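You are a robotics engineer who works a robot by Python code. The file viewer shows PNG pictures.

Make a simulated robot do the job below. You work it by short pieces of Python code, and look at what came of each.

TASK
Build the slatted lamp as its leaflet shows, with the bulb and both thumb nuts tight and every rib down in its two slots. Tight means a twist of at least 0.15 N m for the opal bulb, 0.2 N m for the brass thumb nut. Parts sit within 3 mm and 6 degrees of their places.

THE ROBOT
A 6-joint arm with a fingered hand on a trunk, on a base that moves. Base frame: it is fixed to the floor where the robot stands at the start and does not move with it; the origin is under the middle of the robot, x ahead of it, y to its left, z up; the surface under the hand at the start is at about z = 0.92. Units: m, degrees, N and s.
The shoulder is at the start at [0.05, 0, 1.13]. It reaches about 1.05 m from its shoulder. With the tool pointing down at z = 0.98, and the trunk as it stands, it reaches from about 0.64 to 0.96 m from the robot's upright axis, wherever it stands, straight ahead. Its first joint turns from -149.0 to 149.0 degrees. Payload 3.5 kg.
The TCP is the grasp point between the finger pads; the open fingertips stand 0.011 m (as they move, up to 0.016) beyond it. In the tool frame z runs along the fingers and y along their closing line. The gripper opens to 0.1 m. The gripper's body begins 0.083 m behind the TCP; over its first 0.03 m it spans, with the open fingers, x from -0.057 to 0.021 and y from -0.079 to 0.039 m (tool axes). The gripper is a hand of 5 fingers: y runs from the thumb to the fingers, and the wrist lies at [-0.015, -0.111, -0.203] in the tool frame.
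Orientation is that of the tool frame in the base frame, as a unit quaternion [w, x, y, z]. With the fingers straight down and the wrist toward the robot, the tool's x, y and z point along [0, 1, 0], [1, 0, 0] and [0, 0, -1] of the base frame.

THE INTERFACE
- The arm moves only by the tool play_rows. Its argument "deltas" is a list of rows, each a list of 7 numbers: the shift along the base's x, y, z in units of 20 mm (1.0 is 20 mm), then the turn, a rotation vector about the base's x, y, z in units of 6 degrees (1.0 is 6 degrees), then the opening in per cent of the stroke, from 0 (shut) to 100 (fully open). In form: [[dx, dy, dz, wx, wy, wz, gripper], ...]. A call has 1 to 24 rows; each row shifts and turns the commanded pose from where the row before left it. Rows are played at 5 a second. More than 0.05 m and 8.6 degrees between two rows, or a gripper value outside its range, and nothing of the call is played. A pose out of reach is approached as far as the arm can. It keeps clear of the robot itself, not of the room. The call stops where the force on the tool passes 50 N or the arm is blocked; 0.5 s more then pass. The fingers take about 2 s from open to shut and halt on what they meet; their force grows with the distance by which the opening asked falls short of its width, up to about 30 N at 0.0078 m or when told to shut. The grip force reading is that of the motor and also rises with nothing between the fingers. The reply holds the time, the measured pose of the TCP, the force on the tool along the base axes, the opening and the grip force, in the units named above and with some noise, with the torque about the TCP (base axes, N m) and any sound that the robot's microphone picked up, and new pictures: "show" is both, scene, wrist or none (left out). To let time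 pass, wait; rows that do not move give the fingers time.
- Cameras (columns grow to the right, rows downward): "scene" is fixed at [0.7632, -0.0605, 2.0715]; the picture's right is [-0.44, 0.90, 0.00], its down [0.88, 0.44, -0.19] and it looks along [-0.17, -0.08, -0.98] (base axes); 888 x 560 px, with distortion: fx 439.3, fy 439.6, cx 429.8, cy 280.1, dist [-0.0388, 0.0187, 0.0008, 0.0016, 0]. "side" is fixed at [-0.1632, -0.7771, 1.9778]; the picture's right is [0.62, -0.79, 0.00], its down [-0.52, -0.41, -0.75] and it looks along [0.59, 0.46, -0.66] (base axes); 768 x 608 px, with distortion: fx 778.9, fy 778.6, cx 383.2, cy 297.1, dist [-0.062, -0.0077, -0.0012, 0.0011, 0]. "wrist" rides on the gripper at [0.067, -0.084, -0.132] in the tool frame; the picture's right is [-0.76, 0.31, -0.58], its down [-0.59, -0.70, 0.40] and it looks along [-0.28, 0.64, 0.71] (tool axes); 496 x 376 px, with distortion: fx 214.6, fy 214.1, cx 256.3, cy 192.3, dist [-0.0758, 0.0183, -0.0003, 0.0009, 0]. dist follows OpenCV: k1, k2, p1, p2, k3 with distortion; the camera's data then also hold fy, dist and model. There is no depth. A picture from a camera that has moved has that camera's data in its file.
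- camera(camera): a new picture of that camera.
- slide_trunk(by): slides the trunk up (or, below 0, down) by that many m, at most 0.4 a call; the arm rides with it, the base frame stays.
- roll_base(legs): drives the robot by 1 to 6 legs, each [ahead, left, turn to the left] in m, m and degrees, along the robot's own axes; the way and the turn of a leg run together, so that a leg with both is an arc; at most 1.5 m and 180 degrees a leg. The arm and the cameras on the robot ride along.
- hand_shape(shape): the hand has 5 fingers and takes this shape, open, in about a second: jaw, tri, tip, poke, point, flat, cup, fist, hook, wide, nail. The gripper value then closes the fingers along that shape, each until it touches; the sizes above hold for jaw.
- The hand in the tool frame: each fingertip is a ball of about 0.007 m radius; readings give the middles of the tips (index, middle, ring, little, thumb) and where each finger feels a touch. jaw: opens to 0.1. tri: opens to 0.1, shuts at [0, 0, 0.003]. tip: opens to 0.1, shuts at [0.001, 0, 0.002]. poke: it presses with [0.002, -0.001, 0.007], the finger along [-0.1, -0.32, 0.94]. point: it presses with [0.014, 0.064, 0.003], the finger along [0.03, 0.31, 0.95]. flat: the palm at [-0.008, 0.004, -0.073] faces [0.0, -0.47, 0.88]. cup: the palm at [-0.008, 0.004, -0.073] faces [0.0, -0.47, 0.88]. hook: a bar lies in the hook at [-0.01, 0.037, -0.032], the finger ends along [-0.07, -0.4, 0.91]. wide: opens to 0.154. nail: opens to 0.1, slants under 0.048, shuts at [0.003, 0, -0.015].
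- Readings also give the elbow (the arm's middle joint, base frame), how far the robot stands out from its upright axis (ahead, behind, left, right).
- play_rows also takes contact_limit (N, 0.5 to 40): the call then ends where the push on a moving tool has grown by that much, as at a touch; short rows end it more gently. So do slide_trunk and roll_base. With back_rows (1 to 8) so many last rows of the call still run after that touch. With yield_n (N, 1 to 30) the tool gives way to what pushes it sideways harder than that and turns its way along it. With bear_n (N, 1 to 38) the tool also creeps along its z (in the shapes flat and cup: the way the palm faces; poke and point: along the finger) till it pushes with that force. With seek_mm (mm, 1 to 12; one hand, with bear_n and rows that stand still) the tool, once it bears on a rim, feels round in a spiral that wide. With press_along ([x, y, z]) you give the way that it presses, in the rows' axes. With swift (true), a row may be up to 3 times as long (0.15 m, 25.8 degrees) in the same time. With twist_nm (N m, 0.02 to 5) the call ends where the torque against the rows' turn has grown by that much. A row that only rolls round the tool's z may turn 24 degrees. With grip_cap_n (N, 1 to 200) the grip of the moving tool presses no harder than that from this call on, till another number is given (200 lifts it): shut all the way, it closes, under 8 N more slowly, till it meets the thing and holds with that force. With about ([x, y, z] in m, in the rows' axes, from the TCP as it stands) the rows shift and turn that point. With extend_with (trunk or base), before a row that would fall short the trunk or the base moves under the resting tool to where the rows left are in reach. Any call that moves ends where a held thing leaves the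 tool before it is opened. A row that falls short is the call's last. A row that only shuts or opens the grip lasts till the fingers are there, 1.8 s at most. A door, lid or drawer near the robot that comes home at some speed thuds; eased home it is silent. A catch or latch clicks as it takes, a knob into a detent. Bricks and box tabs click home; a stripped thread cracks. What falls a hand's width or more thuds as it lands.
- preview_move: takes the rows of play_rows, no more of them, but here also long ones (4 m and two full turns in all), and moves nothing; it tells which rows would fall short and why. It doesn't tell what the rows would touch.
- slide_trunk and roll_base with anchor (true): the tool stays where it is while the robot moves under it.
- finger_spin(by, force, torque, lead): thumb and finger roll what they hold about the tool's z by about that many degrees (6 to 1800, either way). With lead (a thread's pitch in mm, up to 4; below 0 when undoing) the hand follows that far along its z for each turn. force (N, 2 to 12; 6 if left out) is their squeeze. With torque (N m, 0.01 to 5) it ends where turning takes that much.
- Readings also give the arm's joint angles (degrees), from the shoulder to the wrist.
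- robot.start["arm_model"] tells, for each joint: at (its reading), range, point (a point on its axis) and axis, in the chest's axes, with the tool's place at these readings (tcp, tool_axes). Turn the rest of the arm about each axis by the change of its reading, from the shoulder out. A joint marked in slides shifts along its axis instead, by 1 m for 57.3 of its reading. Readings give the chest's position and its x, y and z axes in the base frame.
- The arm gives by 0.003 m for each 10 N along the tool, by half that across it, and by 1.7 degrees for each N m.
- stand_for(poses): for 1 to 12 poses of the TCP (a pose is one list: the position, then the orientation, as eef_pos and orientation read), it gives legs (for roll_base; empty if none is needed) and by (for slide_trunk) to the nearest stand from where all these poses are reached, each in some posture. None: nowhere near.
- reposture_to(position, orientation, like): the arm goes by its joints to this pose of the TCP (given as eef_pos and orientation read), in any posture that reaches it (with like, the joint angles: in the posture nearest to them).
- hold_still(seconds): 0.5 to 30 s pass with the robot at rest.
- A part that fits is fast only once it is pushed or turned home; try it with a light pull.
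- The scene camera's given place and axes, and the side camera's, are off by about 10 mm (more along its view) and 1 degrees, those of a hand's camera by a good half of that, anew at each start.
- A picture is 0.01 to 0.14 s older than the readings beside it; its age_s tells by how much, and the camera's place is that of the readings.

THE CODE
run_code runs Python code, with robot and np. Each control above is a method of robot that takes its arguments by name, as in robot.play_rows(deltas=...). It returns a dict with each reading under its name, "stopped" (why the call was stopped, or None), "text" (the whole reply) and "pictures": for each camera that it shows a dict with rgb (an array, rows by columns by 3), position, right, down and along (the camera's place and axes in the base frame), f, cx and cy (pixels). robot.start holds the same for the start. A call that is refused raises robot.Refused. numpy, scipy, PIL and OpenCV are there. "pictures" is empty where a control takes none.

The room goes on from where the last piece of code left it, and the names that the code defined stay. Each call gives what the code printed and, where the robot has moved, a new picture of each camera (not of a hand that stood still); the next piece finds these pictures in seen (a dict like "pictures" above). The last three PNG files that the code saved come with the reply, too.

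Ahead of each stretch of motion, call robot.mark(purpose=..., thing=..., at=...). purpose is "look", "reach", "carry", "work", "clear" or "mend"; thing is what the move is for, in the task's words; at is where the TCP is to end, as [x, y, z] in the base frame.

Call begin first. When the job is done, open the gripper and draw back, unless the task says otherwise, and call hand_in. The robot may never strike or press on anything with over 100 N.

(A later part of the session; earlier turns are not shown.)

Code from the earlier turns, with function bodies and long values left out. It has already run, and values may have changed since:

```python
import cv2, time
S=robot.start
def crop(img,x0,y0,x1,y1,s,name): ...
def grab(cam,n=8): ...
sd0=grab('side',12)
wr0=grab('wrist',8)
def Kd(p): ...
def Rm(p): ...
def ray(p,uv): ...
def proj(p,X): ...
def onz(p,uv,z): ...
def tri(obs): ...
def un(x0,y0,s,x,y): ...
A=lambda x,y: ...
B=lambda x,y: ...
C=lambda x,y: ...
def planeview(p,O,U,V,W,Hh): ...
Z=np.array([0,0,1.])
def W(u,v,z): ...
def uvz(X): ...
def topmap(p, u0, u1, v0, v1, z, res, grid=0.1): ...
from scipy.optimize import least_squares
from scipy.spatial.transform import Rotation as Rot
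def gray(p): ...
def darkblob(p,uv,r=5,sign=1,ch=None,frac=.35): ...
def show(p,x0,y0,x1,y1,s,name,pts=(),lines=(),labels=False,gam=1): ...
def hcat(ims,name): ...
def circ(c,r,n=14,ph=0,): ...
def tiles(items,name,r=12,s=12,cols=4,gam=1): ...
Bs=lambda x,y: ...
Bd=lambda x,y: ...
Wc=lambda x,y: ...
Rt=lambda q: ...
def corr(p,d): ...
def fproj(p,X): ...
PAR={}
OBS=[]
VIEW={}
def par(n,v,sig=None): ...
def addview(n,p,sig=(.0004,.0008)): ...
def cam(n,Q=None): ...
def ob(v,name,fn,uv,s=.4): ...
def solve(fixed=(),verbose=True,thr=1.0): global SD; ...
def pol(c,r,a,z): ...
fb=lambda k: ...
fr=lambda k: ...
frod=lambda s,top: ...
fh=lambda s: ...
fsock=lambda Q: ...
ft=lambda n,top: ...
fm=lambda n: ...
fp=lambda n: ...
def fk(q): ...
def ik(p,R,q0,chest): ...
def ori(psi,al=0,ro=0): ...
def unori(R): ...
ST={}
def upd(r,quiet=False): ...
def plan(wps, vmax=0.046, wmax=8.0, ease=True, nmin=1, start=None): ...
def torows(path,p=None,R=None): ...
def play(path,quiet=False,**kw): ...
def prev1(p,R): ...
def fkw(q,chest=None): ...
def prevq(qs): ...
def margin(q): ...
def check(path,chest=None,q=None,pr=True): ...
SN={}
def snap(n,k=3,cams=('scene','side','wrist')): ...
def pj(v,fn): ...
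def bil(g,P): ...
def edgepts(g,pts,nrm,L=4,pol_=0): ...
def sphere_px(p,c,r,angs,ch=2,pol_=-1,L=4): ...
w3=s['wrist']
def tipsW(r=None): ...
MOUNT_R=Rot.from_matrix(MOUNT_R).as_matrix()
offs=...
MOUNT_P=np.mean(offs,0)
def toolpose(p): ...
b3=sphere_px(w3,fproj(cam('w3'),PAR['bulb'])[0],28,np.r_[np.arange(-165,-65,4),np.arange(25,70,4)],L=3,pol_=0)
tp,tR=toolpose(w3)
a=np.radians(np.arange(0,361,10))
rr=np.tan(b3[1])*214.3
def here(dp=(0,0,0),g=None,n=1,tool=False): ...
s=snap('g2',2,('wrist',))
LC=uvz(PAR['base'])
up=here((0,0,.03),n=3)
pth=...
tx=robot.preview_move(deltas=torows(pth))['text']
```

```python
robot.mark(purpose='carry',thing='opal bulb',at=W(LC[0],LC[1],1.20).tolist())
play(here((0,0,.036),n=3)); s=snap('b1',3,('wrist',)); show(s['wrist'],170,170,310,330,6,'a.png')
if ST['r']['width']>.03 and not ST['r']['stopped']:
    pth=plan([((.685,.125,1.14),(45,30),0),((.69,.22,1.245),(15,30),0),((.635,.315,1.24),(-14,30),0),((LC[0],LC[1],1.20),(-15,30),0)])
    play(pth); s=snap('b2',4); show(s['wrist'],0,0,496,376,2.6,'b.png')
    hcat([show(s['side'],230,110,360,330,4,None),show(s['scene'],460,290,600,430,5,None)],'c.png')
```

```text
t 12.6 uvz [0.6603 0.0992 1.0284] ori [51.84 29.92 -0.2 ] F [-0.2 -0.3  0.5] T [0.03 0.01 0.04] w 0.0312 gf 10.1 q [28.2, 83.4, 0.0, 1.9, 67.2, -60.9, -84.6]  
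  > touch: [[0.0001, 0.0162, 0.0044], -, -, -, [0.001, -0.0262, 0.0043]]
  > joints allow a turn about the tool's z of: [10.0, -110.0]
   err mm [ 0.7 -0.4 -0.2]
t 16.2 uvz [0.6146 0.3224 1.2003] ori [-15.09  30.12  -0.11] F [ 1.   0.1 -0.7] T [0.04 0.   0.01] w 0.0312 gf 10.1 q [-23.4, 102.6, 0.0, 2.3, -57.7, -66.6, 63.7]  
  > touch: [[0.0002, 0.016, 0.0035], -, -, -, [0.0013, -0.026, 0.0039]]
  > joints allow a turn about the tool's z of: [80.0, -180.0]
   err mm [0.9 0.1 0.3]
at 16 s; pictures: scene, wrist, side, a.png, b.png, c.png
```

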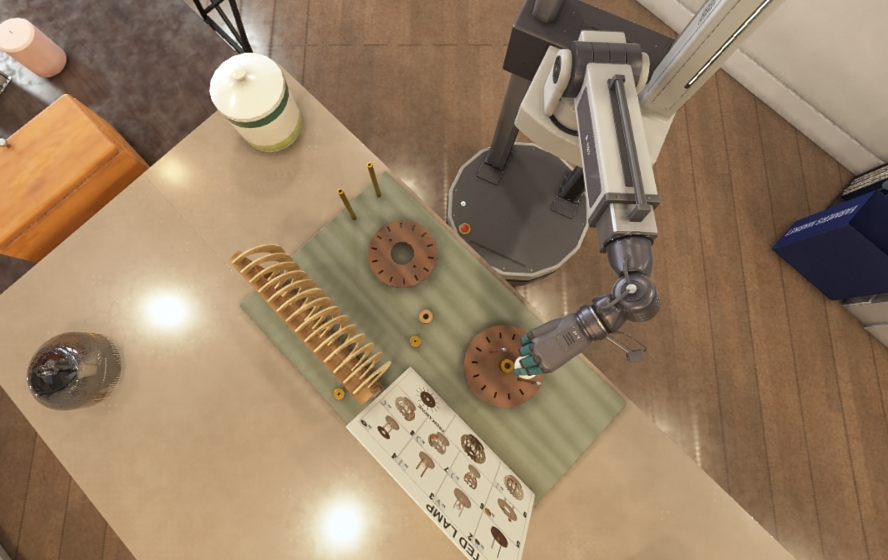

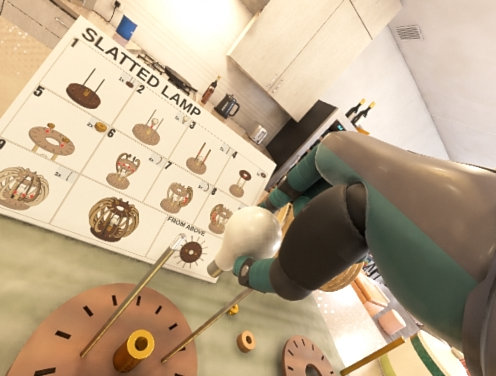

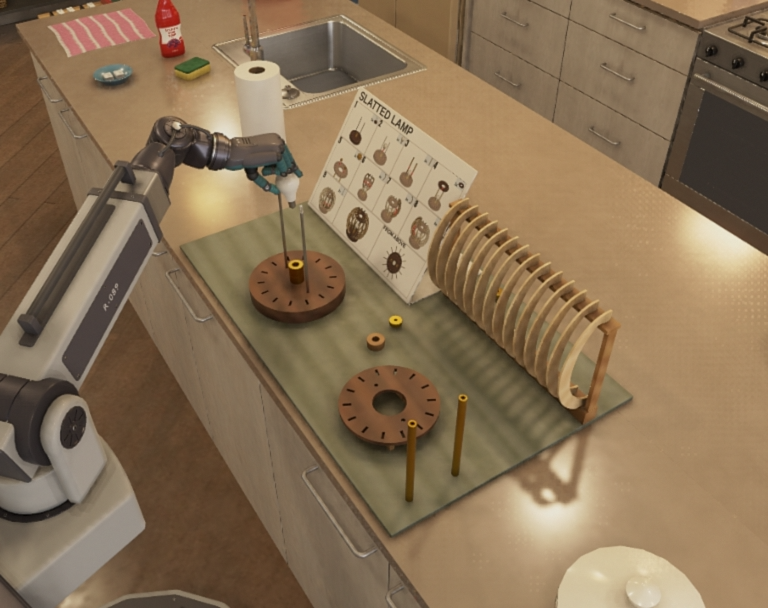

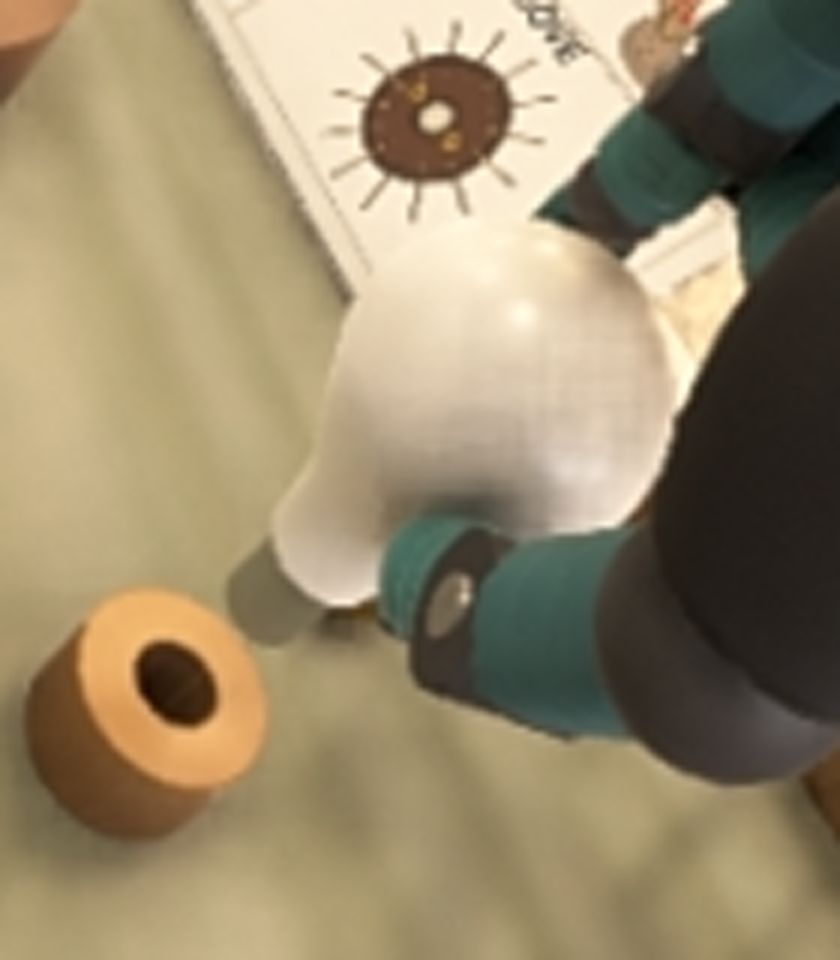

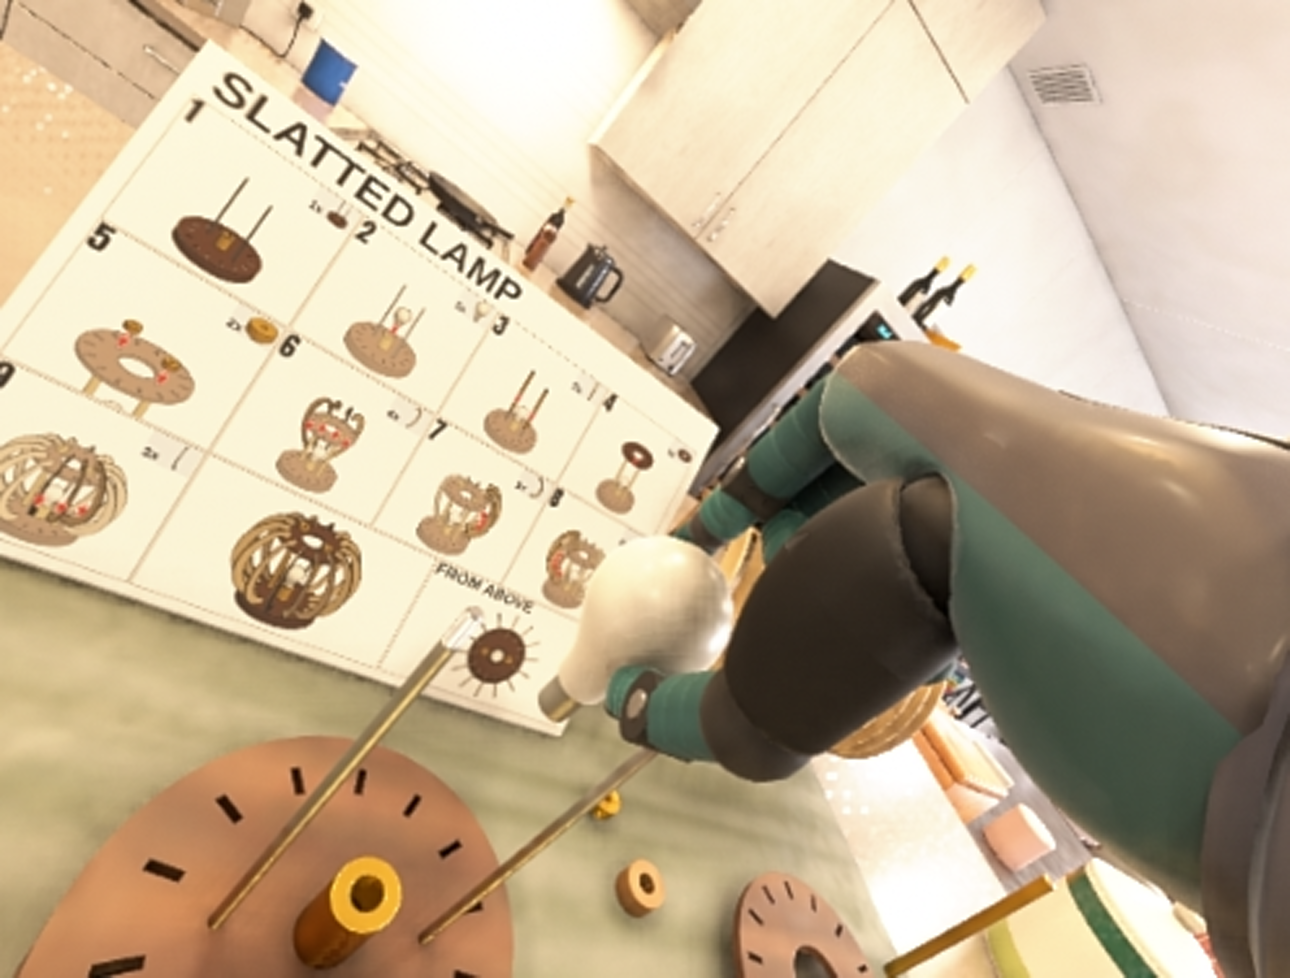

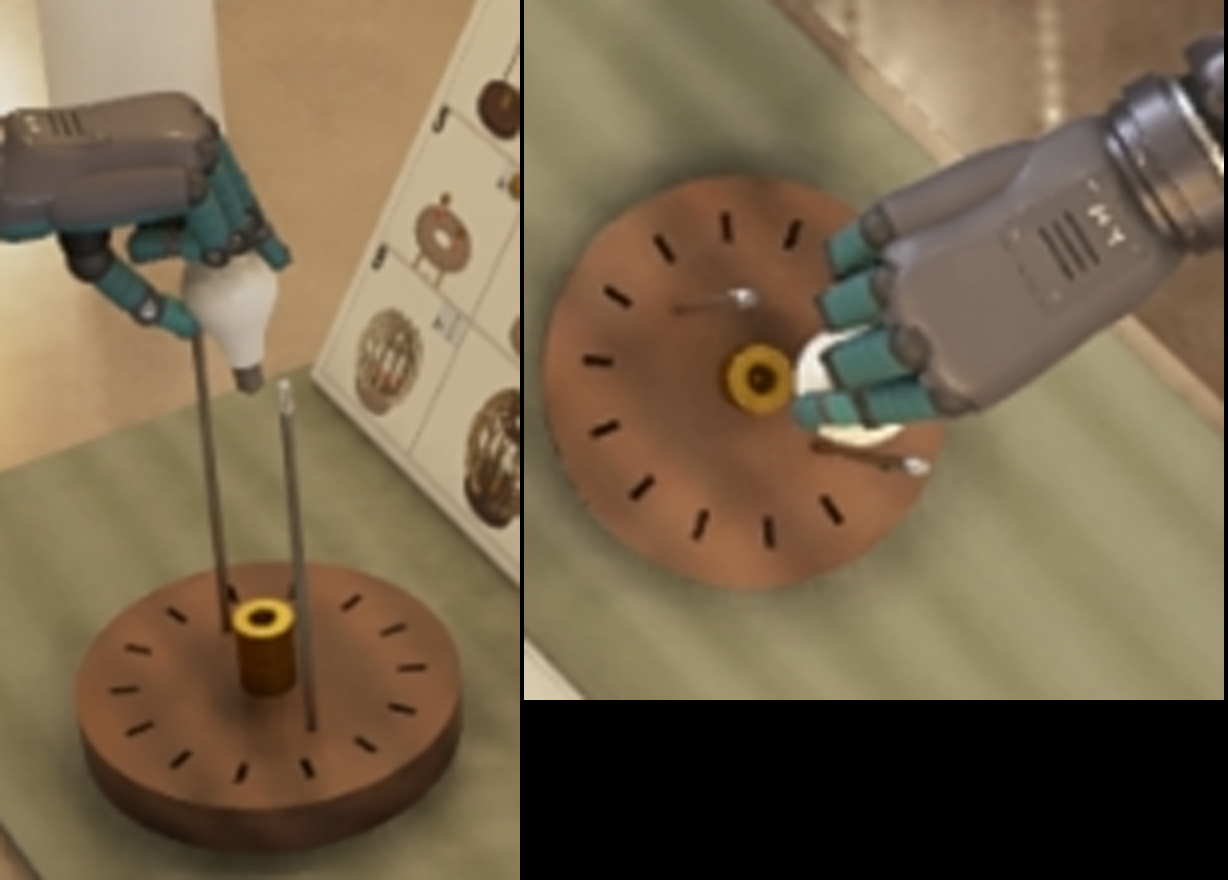

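```python
w4=SN['b2']['wrist']; addview('w4',w4); sd4=SN['b2']['side']; sc4=SN['b2']['scene']
def autoslots(v,fn,ks,r=None,pre='b',s=.3,maxd=3.5):
    p=VIEW[v][0]; got=[]
    for k in ks:
        X=fn(k)(PAR); q=fproj(cam(v),X)[0]; d=(X-cam(v)['position'])@cam(v)['along']; rr=r or int(np.clip(.011*p['f']/d+2,4,16))
        if not(rr<q[0]<p['rgb'].shape[1]-rr-2 and rr<q[1]<p['rgb'].shape[0]-rr-2): continue
        try: b=darkblob(p,q,rr,frac=.4)
        except Exception: continue
        if np.linalg.norm(b-q)<maxd: ob(v,pre+str(k),fn(k),b,s); got.append((k,np.round(b-q,1).tolist()))
    print(v,got)
autoslots('w4',fb,(12,13,0,1,2,3))
autoslots('w4',fr,(0,1,2,3,4),pre='r',s=.4)
tiles([(w4,pj('w4',f),n) for n,f in [('sock',fsock),('rodL',frod(1,1)),('rodLb',frod(1,0)),('rodRb',frod(-1,0)),('nut',fp('nut1')),('t2top',ft('t2',1)),('t2b',ft('t2',0)),('lf1',fp('lf1'))]],'a.png',r=18,s=8)
hcat([show(w4,195,195,290,290,7,None),show(sd4,268,165,310,215,14,None)],'b.png')
```

```text
w4 [(12, [-0.7, 0.2]), (13, [-0.5, -0.1]), (0, [-0.4, -0.4]), (1, [-0.6, 0.0]), (2, [-0.5, 0.2]), (3, [-0.8, 0.2])]
w4 [(0, [-1.1, -0.4]), (1, [-1.0, -0.1]), (2, [-1.2, -0.5])]
at 16 s; pictures: a.png, b.png
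```

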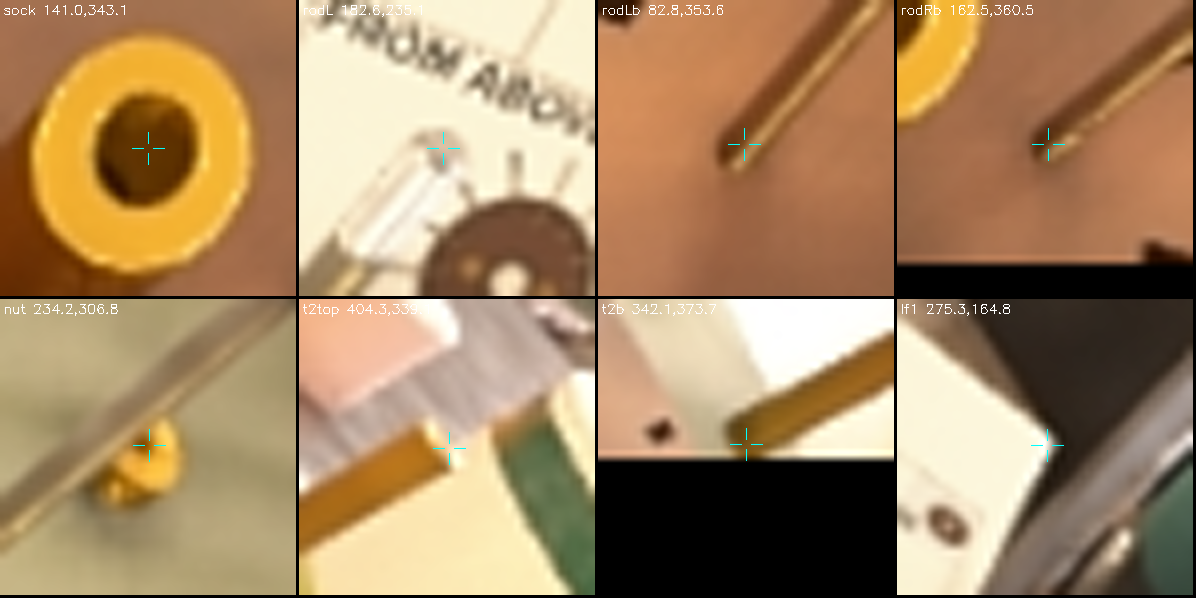

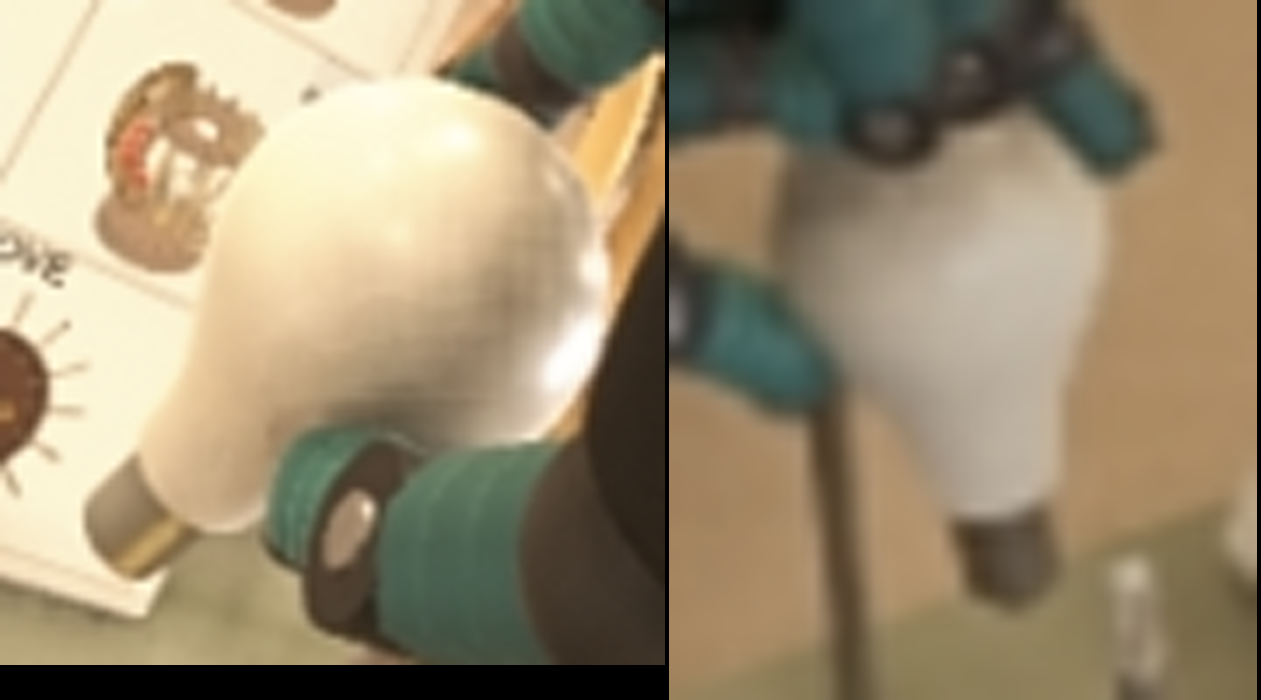

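```python
def ellc(p,c,r,ch=0,pol_=-1):
    g=p['rgb'][...,ch].astype(float); a=np.radians(np.arange(0,360,10)); n=np.c_[np.cos(a),np.sin(a)]
    E,_=edgepts(g,np.array(c)+r*n,n,3,pol_); return np.array(cv2.fitEllipse(E.astype(np.float32))[0])
c_=ellc(w4,(140.2,343.8),14.2); print(c_)
ob('w4','sock',fsock,c_,.3); ob('w4','rodL',frod(1,1),(182.2,234.6),.7); ob('w4','rodLb',frod(1,0),(81.6,354.6),.6); ob('w4','rodRb',frod(-1,0),(162.7,360.3),.6); ob('w4','t2top',ft('t2',1),(403.2,338.5),.7)
solve(verbose=False)
for n in ['scene','side','wrist','base','sock','zm','rod']: print(n,PAR[n],SD[n])
def cc(p,k): return corr(p,PAR[k])
def perp(d):
    a=np.cross(d,[0.3,0.9,0.1]); a/=np.linalg.norm(a); return a,np.cross(d,a)
def rim(c,d,r,n=36):
    a,b=perp(d); t=np.linspace(0,2*np.pi,n+1); return c+r*(np.outer(np.cos(t),a)+np.outer(np.sin(t),b))
def d_side(p,uv,c,d):
    v=ray(p,uv); n=np.cross(v,d); return abs((c-p['position'])@n)/np.linalg.norm(n)
def d_rim(p,uv,c,d,r):
    q=fproj(p,rim(c,d,r,120)); s=q[1:]-q[:-1]; t=np.clip(((uv-q[:-1])*s).sum(1)/(s*s).sum(1),0,1); e=uv-(q[:-1]+t[:,None]*s); k=np.linalg.norm(e,axis=1).argmin()
    return np.linalg.norm(e[k])*np.sign(e[k]@(uv-q[:-1].mean(0)))
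cw=cam('w4'); cs=cc(sd4,'side'); cn=cc(sc4,'scene')
Wq=lambda x,y:un(195,195,7,x,y); Sq=lambda x,y:un(268,165,14,x-669,y)
b4=sphere_px(w4,Wq(410,275),28.5,np.r_[np.arange(-170,-85,4),np.arange(-45,30,4)],L=2,pol_=0); print(b4)
def fb_(x):
    c=x[:3]; d=np.array([x[3],x[4],-1]); d/=np.linalg.norm(d); s1,s2,rc,rn=x[5:9]; r=[]
    r+=list((fproj(cw,c)[0]-b4[0])/.3); r.append((np.linalg.norm(c-cw['position'])*np.sin(b4[1])-.0223)/.0003)
    for p,pts,k in((cw,[Wq(135,459),Wq(100,490),Wq(192,540),Wq(150,571)],.0004),(cs,[Sq(955,530),Sq(965,570),Sq(1050,520),Sq(1056,560)],.0007)): r+=[(d_side(p,q,c,d)-rc)/k for q in pts]
    for p,pts in((cw,[Wq(84,520),Wq(92,545),Wq(110,567),Wq(132,578)]),(cs,[Sq(980,597),Sq(1015,607),Sq(1045,590)])): r+=[d_rim(p,q,c+d*s2,d,rc)/.5 for q in pts]
    for p,pts in((cw,[Wq(140,455),Wq(152,490),Wq(180,517),Wq(220,531),Wq(255,520)]),(cs,[Sq(950,505),Sq(1000,520),Sq(1050,500)])): r+=[d_rim(p,q,c+d*s1,d,rn)/.5 for q in pts]
    for q in (Sq(775,215),Sq(1110,235)): v=ray(cs,q); r.append((np.linalg.norm(np.cross(c-cs['position'],v))-.0223)/.0007)
    return np.array(r)
tp,tR=toolpose(w4)
s_=least_squares(fb_,[*(tp+tR@[0,-.005,.004]),0,0,.04,.056,.0065,.01],x_scale=1e-3); x=s_.x; print(s_.fun.round(1),x)
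bc=x[:3]; bd_=np.array([x[3],x[4],-1]); bd_/=np.linalg.norm(bd_); BL=x[6]
BULB_C=tR.T@(bc-tp); BULB_D=tR.T@bd_; print('in tool',BULB_C,'tilt uv deg',np.degrees(uvz(bd_)[:2]),'end',uvz(bc+BL*bd_),'sock',uvz(fsock(PAR)))
L=lambda p:[fproj(p,rim(bc+bd_*x[6],bd_,x[7])),fproj(p,rim(bc+bd_*x[5],bd_,x[8]))]
hcat([show(w4,195,195,290,290,7,None,fproj(cw,bc),L(cw)),show(sd4,268,165,310,215,14,None,fproj(cs,np.vstack([bc,tipsW()[[0,4]]])),L(cs))],'b.png')
```

```text
[140.2385 343.8572]
sc 51 rms 0.28 [('m00', [-1.1, 0.4]), ('tip2', [0.3, -1.0])]
sd 45 rms 0.26 [('m00', [-0.7, 1.5])]
w0 6 rms 0.49 []
w1 9 rms 0.25 []
w2 21 rms 0.34 [('rodL', [1.1, -0.2])]
w3 12 rms 0.23 []
w4 14 rms 0.31 []
scene [ 0.0041  0.0041  0.0333 -0.0008 -0.0019 -0.0117] [0.0023 0.0027 0.0013 0.0024 0.0021 0.0011]
side [-0.0021  0.0042  0.0036 -0.004  -0.0042 -0.0026] [0.0019 0.0022 0.0018 0.0015 0.0013 0.0012]
wrist [-0.0026  0.0033 -0.0005  0.0063 -0.0015 -0.0028] [0.0008 0.0007 0.0006 0.0013 0.0013 0.001 ]
base [0.6853 0.1052 0.9603] [0.0006 0.0006 0.0009]
sock [0.9996] [0.001]
zm [0.931] [0.001]
rod [0.046  1.1675] [0.0002 0.001 ]
(array([252.8122, 234.452 ]), np.float64(0.13380560904249536), np.float64(0.5347617974455292))
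[ 0.1  0.   1.3 -0.2  0.2  0.3 -0.9  0.7  0.4  0.1 -0.3  0.  -0.4 -0.2  0.4 -0.   0.7 -0.2 -0.3  0.4 -0.2 -0.8  0.4 -0.7  1.   1.1 -0.6 -0.7] [ 0.6852  0.1062  1.1949  0.0739 -0.0584  0.0396  0.0563  0.0061  0.0092]
in tool [ 0.0016 -0.0052  0.0033] tilt uv deg [ 5.0683 -1.7787] end [0.6183 0.3217 1.1389] sock [0.6138 0.3226 0.9996]
at 16 s; pictures: b.png
```

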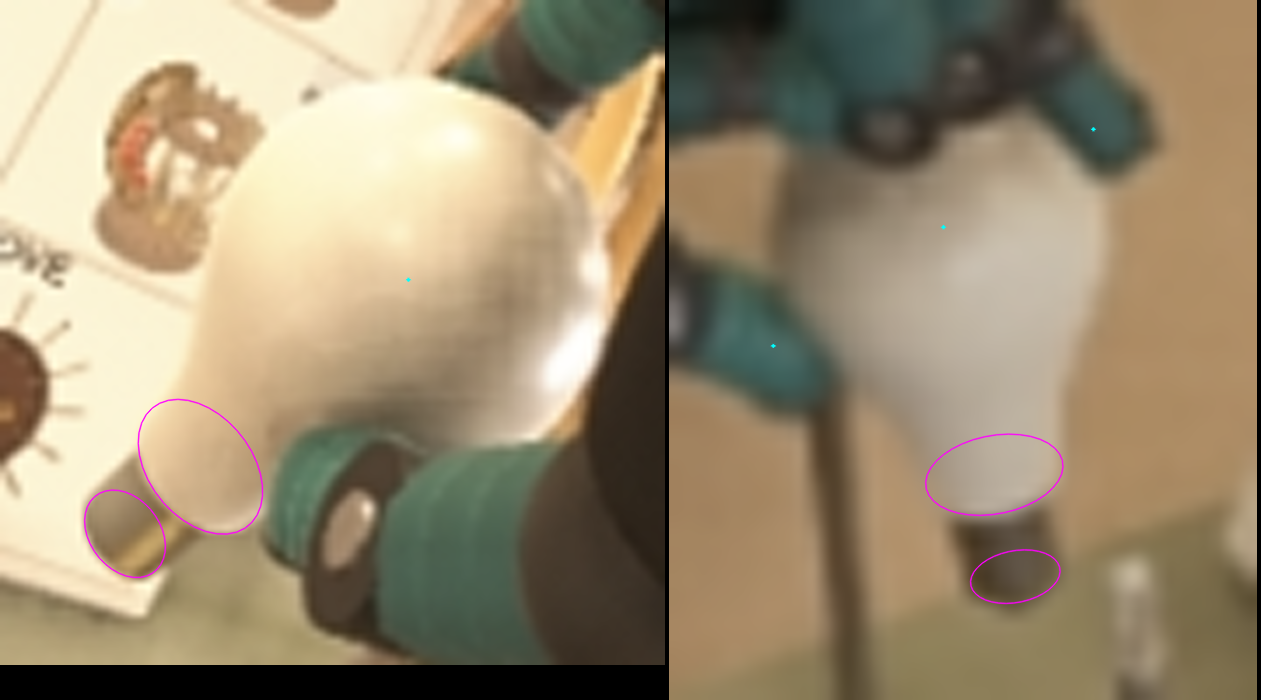

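```python
Cs=lambda x,y:un(460,290,5,x-524,y); Cd=lambda x,y:un(230,110,4,x,y)
HP={}
for n,a,b in [('litPIP',Cs(842,258),Cd(208,243)),('ringPIP',Cs(833,308),Cd(238,238)),('litMCP',Cs(878,228),Cd(197,190))]:
    X,e=tri([(cn,a),(cs,b)]); HP[n]=tR.T@(X-tp); print(n,HP[n],e)
def align(R,d_tool,target=-Z):
    d=R@d_tool; ax=np.cross(d,target); return Rot.from_rotvec(ax/np.linalg.norm(ax)*np.arcsin(np.linalg.norm(ax))).as_matrix()@R
for psi in (-15,-22,-30):
    R=align(ori(psi,30),BULB_D); p=fsock(PAR)+Z*BL-R@BULB_C
    print(psi,unori(R).round(1),[(n,(uvz(p+R@h-frod(-1,1)(PAR))[:2]*1e3).round(0)) for n,h in HP.items()],check([(p,R,0)],pr=False))
```

```text
litPIP [-0.0418  0.0081 -0.0465] [array([ 1.3 , -0.31]), array([1.34, 0.23])]
ringPIP [-0.0286  0.0161 -0.0335] [array([-0.06,  0.01]), array([-0.06, -0.01])]
litMCP [-0.0471  0.0182 -0.0772] [array([-0.49,  0.11]), array([-0.49, -0.09])]
-15 [-15.   24.6   0.3] [('litPIP', array([-19.,   6.])), ('ringPIP', array([-4., 16.])), ('litMCP', array([-24.,   2.]))] (np.float64(8.943068808030343), array([[-21.9005,  89.0947,   0.    ,   1.7886, -57.1808, -59.8003,  73.3701]]))
-22 [-22.   24.6   0.3] [('litPIP', array([-24.,   9.])), ('ringPIP', array([-7., 16.])), ('litMCP', array([-29.,   5.]))] (np.float64(14.162627770337885), array([[-23.3248,  89.1305,   0.    ,   2.8325, -59.2498, -66.9881,  78.2881]]))
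-30 [-30.   24.6   0.3] [('litPIP', array([-29.,  12.])), ('ringPIP', array([-11.,  18.])), ('litMCP', array([-35.,   9.]))] (np.float64(20.705251938784524), array([[-24.5339,  89.1714,   0.    ,   4.1411, -60.6799, -74.9894,  83.1137]]))
at 16 s; pictures: none, as the robot has not moved
```

```python
def sync(p):
    tp,tR=toolpose(p); ST['cp']=tp; ST['cR']=tR
print(uvz(toolpose(w4)[0]-ST['cp'])*1e3, unori(toolpose(w4)[1]))
sync(w4)
Ri=align(ori(-22,30),BULB_D); pi_=fsock(PAR)+Z*(BL+.004)-Ri@BULB_C
robot.mark(purpose='carry',thing='opal bulb',at=pi_.tolist())
play(plan([(uvz(pi_)+[0,0,.085],unori(Ri),0),(uvz(pi_),unori(Ri),0)],vmax=.03))
s=snap('b3',3); w5=s['wrist']; addview('w5',w5)
tp,tR=toolpose(w5); bc=tp+tR@BULB_C; bd_=tR@BULB_D; print(uvz(tp-ST['cp'])*1e3,unori(tR), 'end-sock',uvz(bc+BL*bd_-fsock(PAR))*1e3)
L=lambda p:[fproj(p,rim(bc+bd_*BL,bd_,.0061)),fproj(p,rim(bc+bd_*.0396,bd_,.0092)),fproj(p,rim(fsock(PAR),Z,.015))]
hcat([show(w5,180,195,290,305,6,None,[],L(cam('w5'))),show(s['side'],265,205,325,285,9,None,[],L(cc(sd0,'side')))],'a.png')
```

```text
[ 1.8679 -0.9678  0.3898] [-14.8946  29.9336  -0.0726]
t 17.9 uvz [0.6163 0.3201 1.0652] ori [-22.2   24.64   0.37] F [-0.  -0.5 -0.1] T [-0.03 -0.02  0.03] w 0.0312 gf 9.9 q [-23.4, 89.4, 0.0, 2.9, -59.2, -67.2, 78.1]  
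  > touch: [[-0.0009, 0.0162, 0.004], -, -, -, [0.0011, -0.0264, 0.0042]]
  > joints allow a turn about the tool's z of: [90.0, -210.0]
   err mm [0.  0.2 0.1]
[ 1.0873  0.2422 -1.6984] [-22.0333  24.6577   0.379 ] end-sock [1.189  0.2427 2.2975]
at 18 s; pictures: scene, wrist, side, a.png
```

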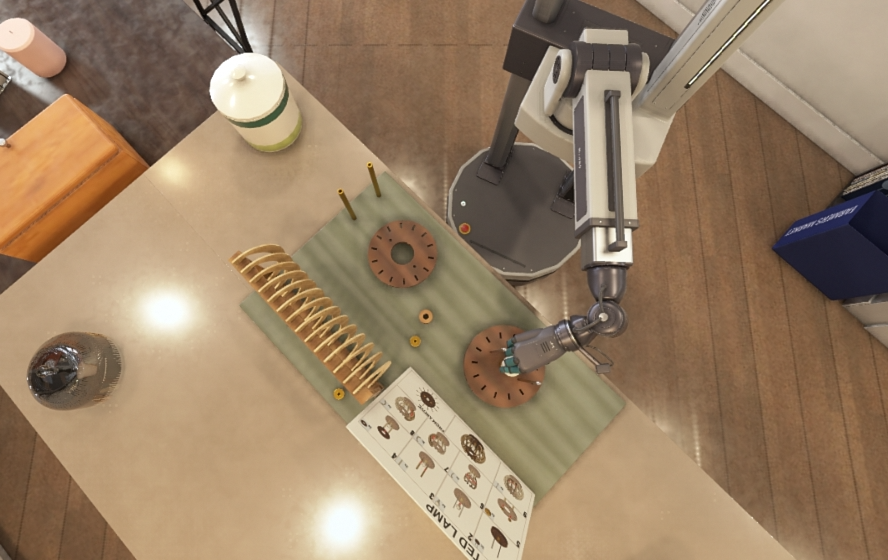

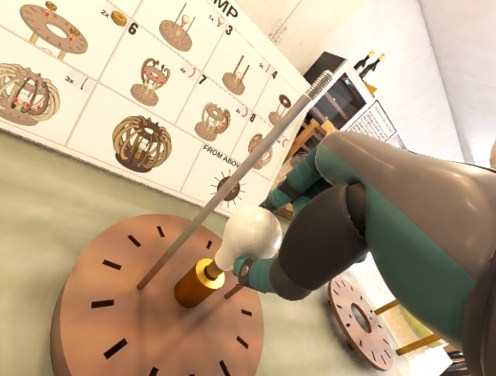

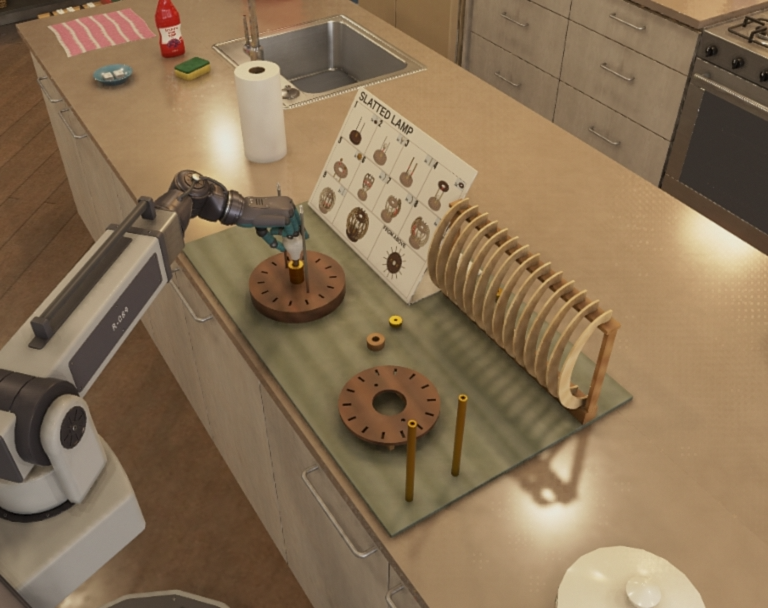

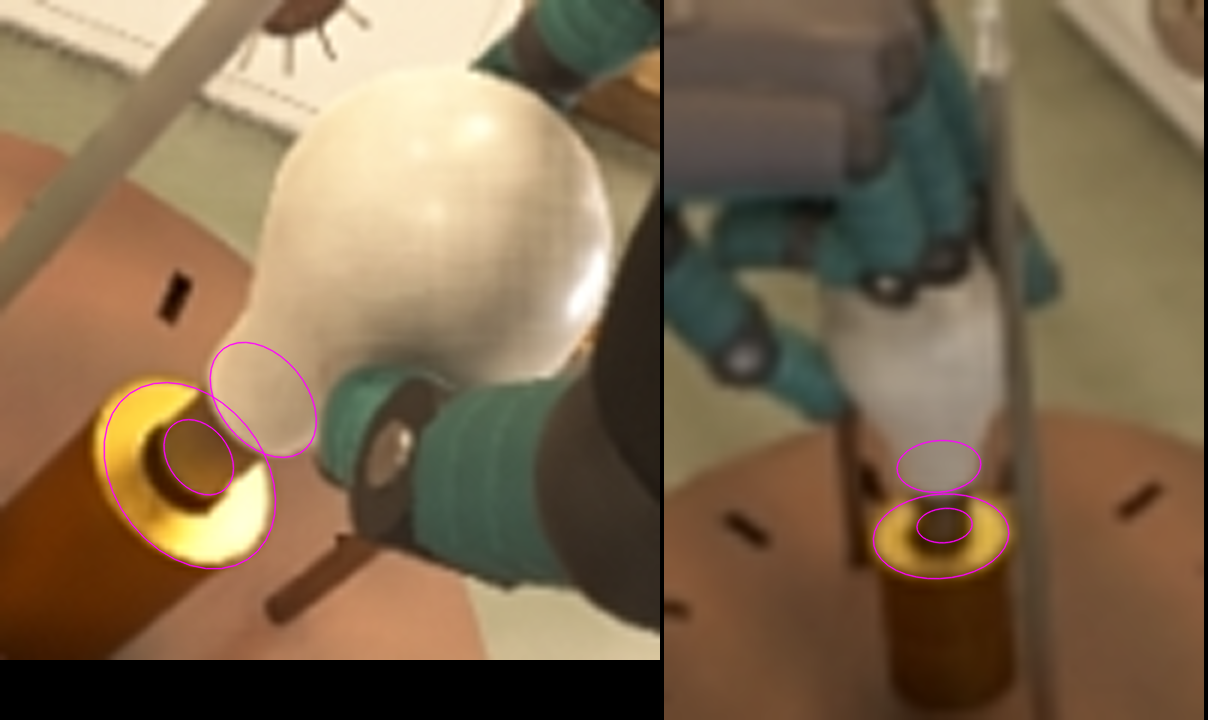

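```python
def cmp():
    p=robot.camera(camera='wrist')['pictures']['wrist']; tp,tR=toolpose(p); a,b=fkw(ST['q'])
    print('cam',uvz(tp),'eef',uvz(ST['p']),'fk',uvz(a),unori(tR).round(2),unori(ST['R']).round(2),p['age_s'])
cmp(); cmp()
upd(robot.hold_still(seconds=.5)); cmp()
for n in SN:
    tp,tR=toolpose(SN[n]['wrist']); r=SN[n]['r']; a,b=fkw(r['joint angles'],(np.array(r['chest position']),np.array(r['chest axes']).T)); print(n,(uvz(tp-r['eef_pos'])*1e3).round(1),(uvz(a-r['eef_pos'])*1e3).round(1),r['chest position'],r['robot x, y, heading'])
```

```text
cam [0.6173 0.3201 1.0634] eef [0.6163 0.3201 1.0652] fk [0.6167 0.3211 1.0636] [-22.03  24.66   0.38] [-22.2   24.64   0.37] 0.098
cam [0.6173 0.3201 1.0634] eef [0.6163 0.3201 1.0652] fk [0.6167 0.3211 1.0636] [-22.03  24.66   0.38] [-22.2   24.64   0.37] 0.098
t 18.4 uvz [0.6163 0.3201 1.0654] ori [-22.2   24.64   0.37] F [-0.2  1.3  0.3] T [-0.02 -0.02 -0.04] w 0.0312 gf 9.6 q [-23.3, 89.4, 0.0, 2.9, -59.1, -67.2, 78.0]  
  > mean force: [0.38, -0.01, -0.17]
  > touch: [[0.0004, 0.0159, 0.004], -, -, -, [0.0007, -0.0259, 0.0043]]
cam [0.6173 0.3201 1.0636] eef [0.6163 0.3201 1.0654] fk [0.6171 0.3202 1.0633] [-22.03  24.61   0.38] [-22.2   24.64   0.37] 0.109
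h0 [-0.3 -0.5 -0. ] [-0.8 -1.1 -1.9] [-0.0039, -0.0003, 1.2065] [0.0001, 0.0017, -0.5]
h1 [-0.1 -0.4 -0.9] [ 0.6  0.2 -0.2] [-0.0013, 0.0002, 1.2081] [0.0001, 0.0017, -0.5]
g1 [-0.6  0.4  0.3] [ 0.   0.6 -0.9] [-0.0012, 0.0003, 1.2081] [0.0001, 0.0017, -0.5]
g2 [ 1.1 -0.6 -0.7] [ 0.4  0.9 -1.1] [-0.0013, 0.0003, 1.2081] [0.0001, 0.0017, -0.5]
b1 [ 1.   1.3 -0.1] [0.4 1.3 0.2] [-0.0011, 0.0003, 1.2081] [0.0001, 0.0017, -0.5]
b2 [ 1.  -1.1  0.1] [1.9 1.3 0.2] [-0.0015, 0.0013, 1.2078] [0.0001, 0.0017, -0.5]
b3 [ 1.1  0.  -1.8] [ 0.5  1.  -1.6] [-0.0015, 0.0013, 1.2078] [0.0001, 0.0017, -0.5]
at 18 s; pictures: scene, wrist, side
```

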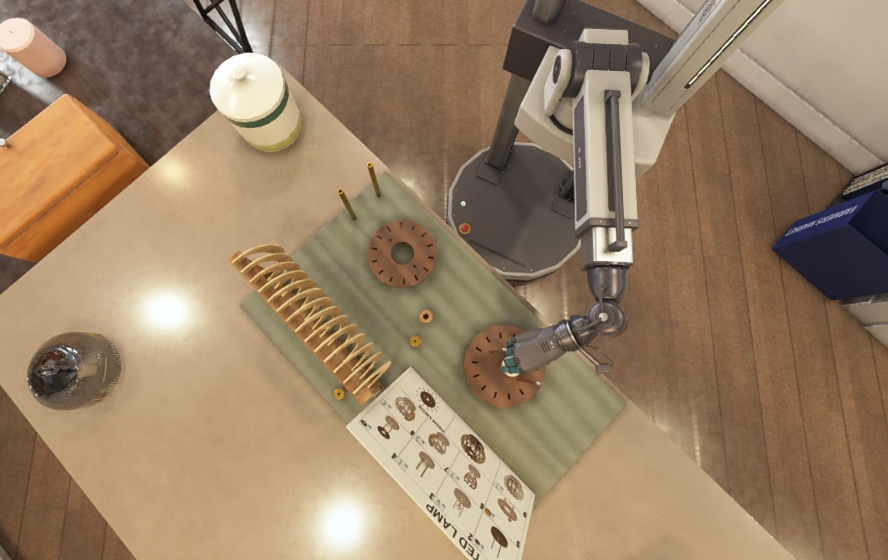

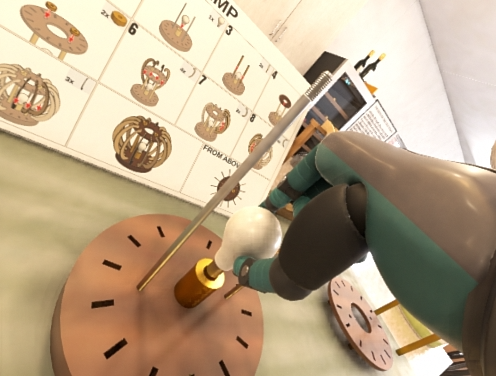

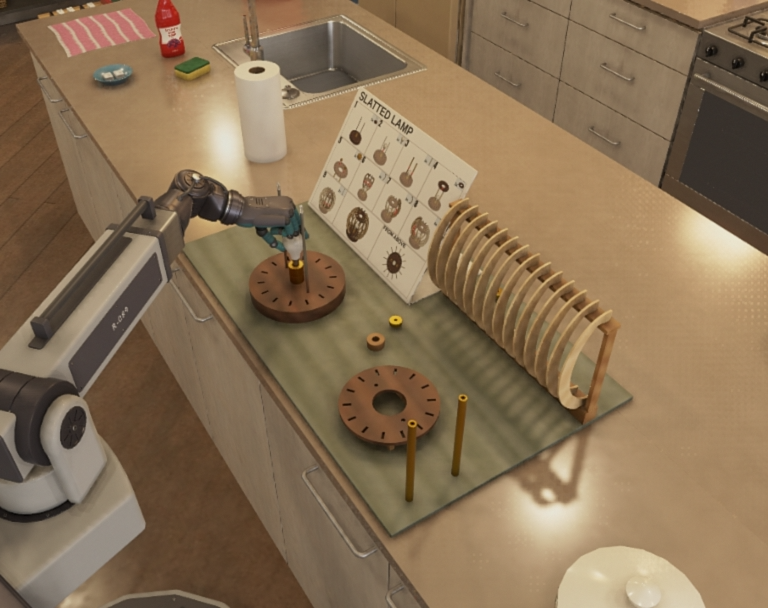

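```python
autoslots('w5',fb,(13,0,1,2,3,4,5,6,7,8,9,10))
show(w5,30,190,290,376,4.5,'a.png',[o[3] for o in OBS if o[0]=='w5'],[fproj(cam('w5'),rim(fsock(PAR),Z,.015))])
solve(verbose=False)
for n in ['scene','side','wrist','base','sock','zm','rod']+['d_w%d'%i for i in range(6)]: print(n,PAR[n],SD[n])
def truetool(v):
    p,k,e=VIEW[v]; return toolpose(corr(p,PAR[e]))
tp,tR=truetool('w5'); bc=tp+tR@BULB_C; bd_=tR@BULB_D; print('end-sock',uvz(bc+BL*bd_-fsock(PAR))*1e3)
hcat([show(w5,180,195,290,305,6,None,[],L(cam('w5'))),show(s['side'],265,205,325,285,9,None,[],L(cc(sd0,'side')))],'b.png')
```

```text
w5 [(13, [-1.1, -0.8]), (1, [-1.4, -0.5]), (2, [-1.4, -0.5]), (3, [-2.1, -0.8]), (4, [-2.7, -0.5]), (5, [-3.0, 0.3]), (9, [-1.3, -0.2]), (10, [-1.2, -0.2])]
sc 51 rms 0.30 [('m00', [-1.1, 0.4]), ('tip2', [0.4, -1.2])]
sd 45 rms 0.25 [('m00', [-0.7, 1.5])]
w0 6 rms 0.51 []
w1 9 rms 0.24 []
w2 21 rms 0.33 [('rodL', [1.1, -0.2])]
w3 12 rms 0.23 []
w4 14 rms 0.33 []
w5 8 rms 0.19 []
scene [ 0.0039  0.0046  0.0323 -0.0007 -0.0021 -0.0118] [0.0023 0.0027 0.0012 0.0024 0.0021 0.001 ]
side [-0.0019  0.0043  0.0026 -0.0042 -0.0042 -0.0027] [0.0019 0.0022 0.0018 0.0015 0.0013 0.0011]
wrist [-0.0025  0.0032 -0.      0.0066 -0.0012 -0.003 ] [0.0008 0.0007 0.0006 0.0012 0.0012 0.0009]
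base [0.686  0.1057 0.9601] [0.0005 0.0005 0.0009]
sock [0.9995] [0.001]
zm [0.9307] [0.001]
rod [0.046  1.1675] [0.0002 0.001 ]
d_w0 [-0.0006  0.0004 -0.0001  0.0004  0.0003  0.0002] [0.0004 0.0004 0.0004 0.0008 0.0008 0.0008]
d_w1 [ 0.0001  0.0001  0.0002  0.0001 -0.0003  0.0001] [0.0004 0.0004 0.0004 0.0007 0.0008 0.0007]
d_w2 [ 0.0002 -0.0007 -0.0001 -0.0011  0.0003 -0.0006] [0.0003 0.0004 0.0003 0.0009 0.0007 0.0008]
d_w3 [ 0.0001  0.0003 -0.      0.0001  0.0001  0.0002] [0.0003 0.0003 0.0003 0.0007 0.0007 0.0007]
d_w4 [-0.0003 -0.0004 -0.0002  0.0002 -0.0003 -0.0003] [0.0004 0.0004 0.0004 0.0007 0.0007 0.0007]
d_w5 [ 0.0004  0.0003  0.0004  0.0002 -0.0003  0.0003] [0.0004 0.0003 0.0004 0.0008 0.0008 0.0008]
end-sock [ 0.6155 -1.1722  2.3913]
at 18 s; pictures: a.png, b.png
```

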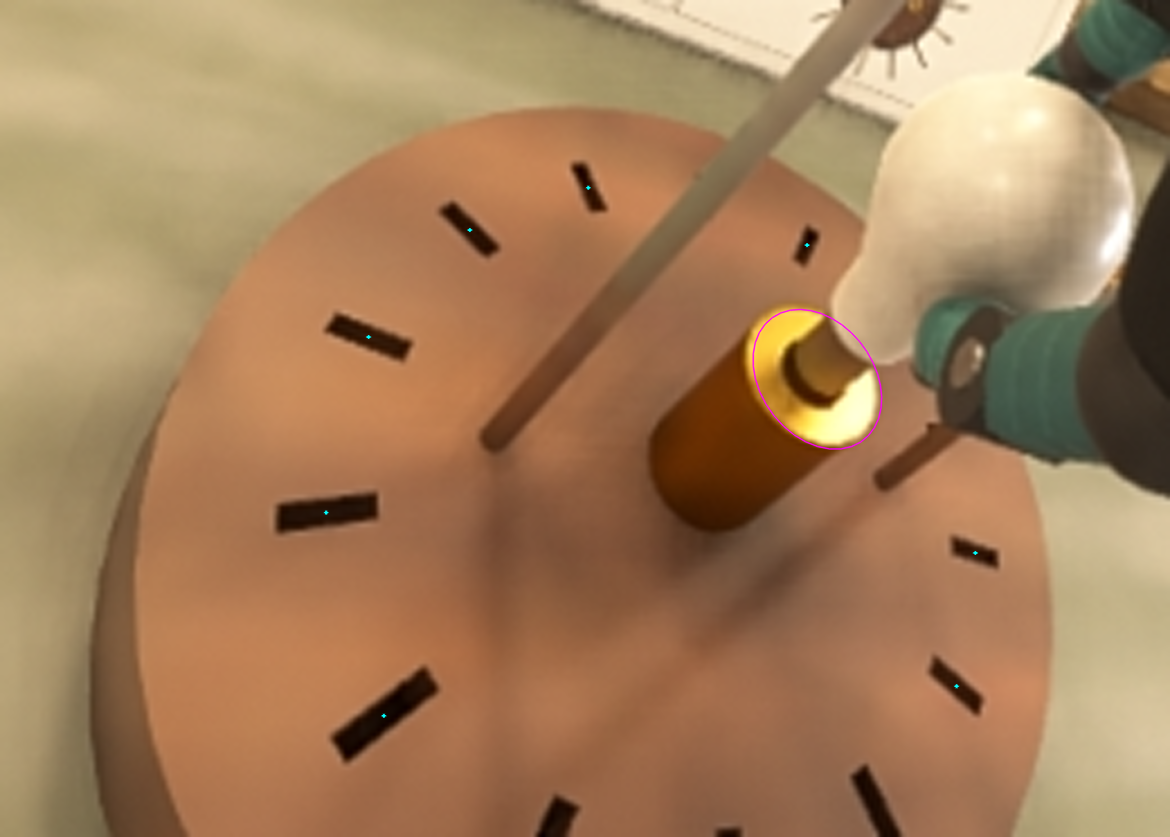

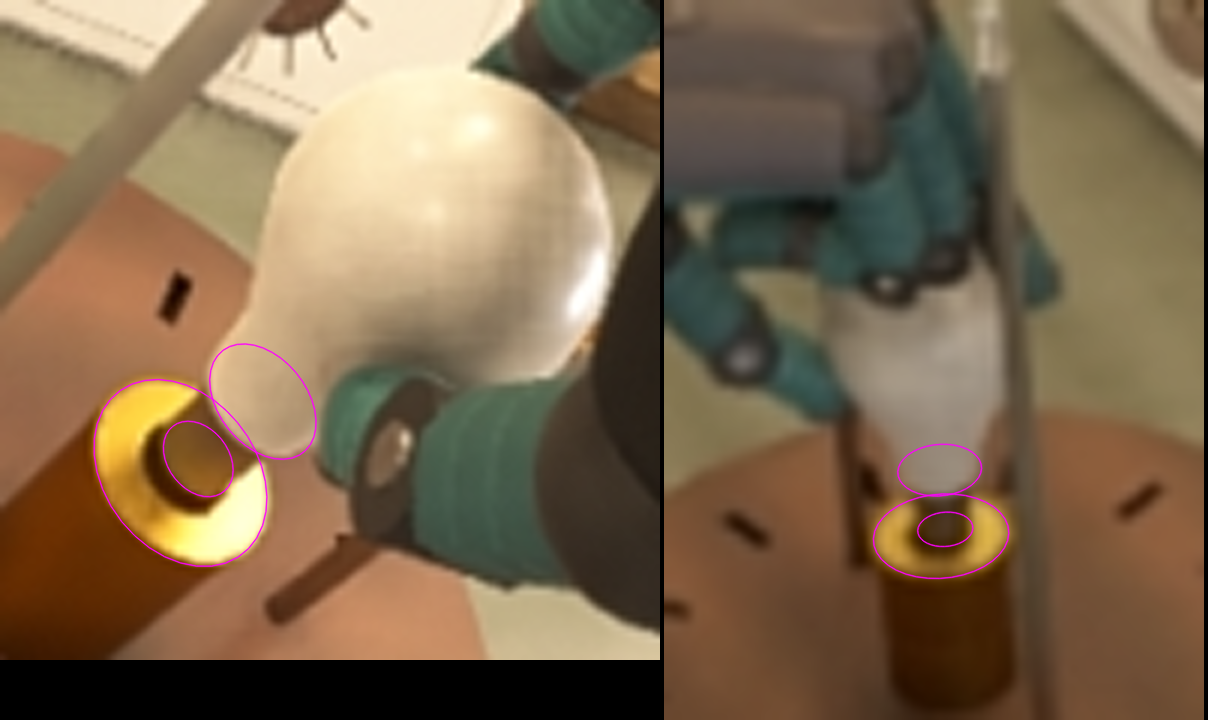

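```python
robot.mark(purpose='carry',thing='opal bulb',at=(ST['cp']+W(-.0006,.0011,-.012)).tolist())
a=here((-.0006,.0011,-.0005)); pth=a+[(a[0][0]-Z*.002*(i+1),a[0][1],0) for i in range(8)]
play(pth,contact_limit=3)
s=snap('b4',3,('wrist','side')); w=s['wrist']; tp,tR=toolpose(w); print(uvz(tp)); bc=tp+tR@BULB_C; bd_=tR@BULB_D; print('end-sock',uvz(bc+BL*bd_-fsock(PAR))*1e3)
hcat([show(w,180,195,290,305,6,None,[],L(cc(w,'wrist'))),show(s['side'],265,205,325,285,9,None,[],L(cc(sd0,'side')))],'b.png')
```

```text
t 20.5 uvz [0.6149 0.3206 1.0535] ori [-22.09  24.53   0.39] F [ 1.3 -1.  -1.1] T [ 0.01  0.01 -0.01] w 0.0318 gf 9.8 q [-23.5, 88.4, 0.0, 2.9, -59.4, -66.8, 79.1] STOP: stopped in row 8: the force on the tool changed by as much as was asked; the commanded pose now lies on the row's line, as far along as the tool got
  > touch: [[0.0011, 0.0159, 0.0027], -, -, -, [0.0001, -0.025, 0.0036]]
  > joints allow a turn about the tool's z of: [90.0, -210.0]
  > stopped in row 8: the force on the tool changed by as much as was asked; the commanded pose now lies on the row's line, as far along as the tool got
   err mm [-0.7 -0.4  4.9]
[0.6158 0.32   1.0547]
end-sock [-0.9018 -0.4389 -6.2374]
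at 20 s; pictures: scene, wrist, side, b.png
```

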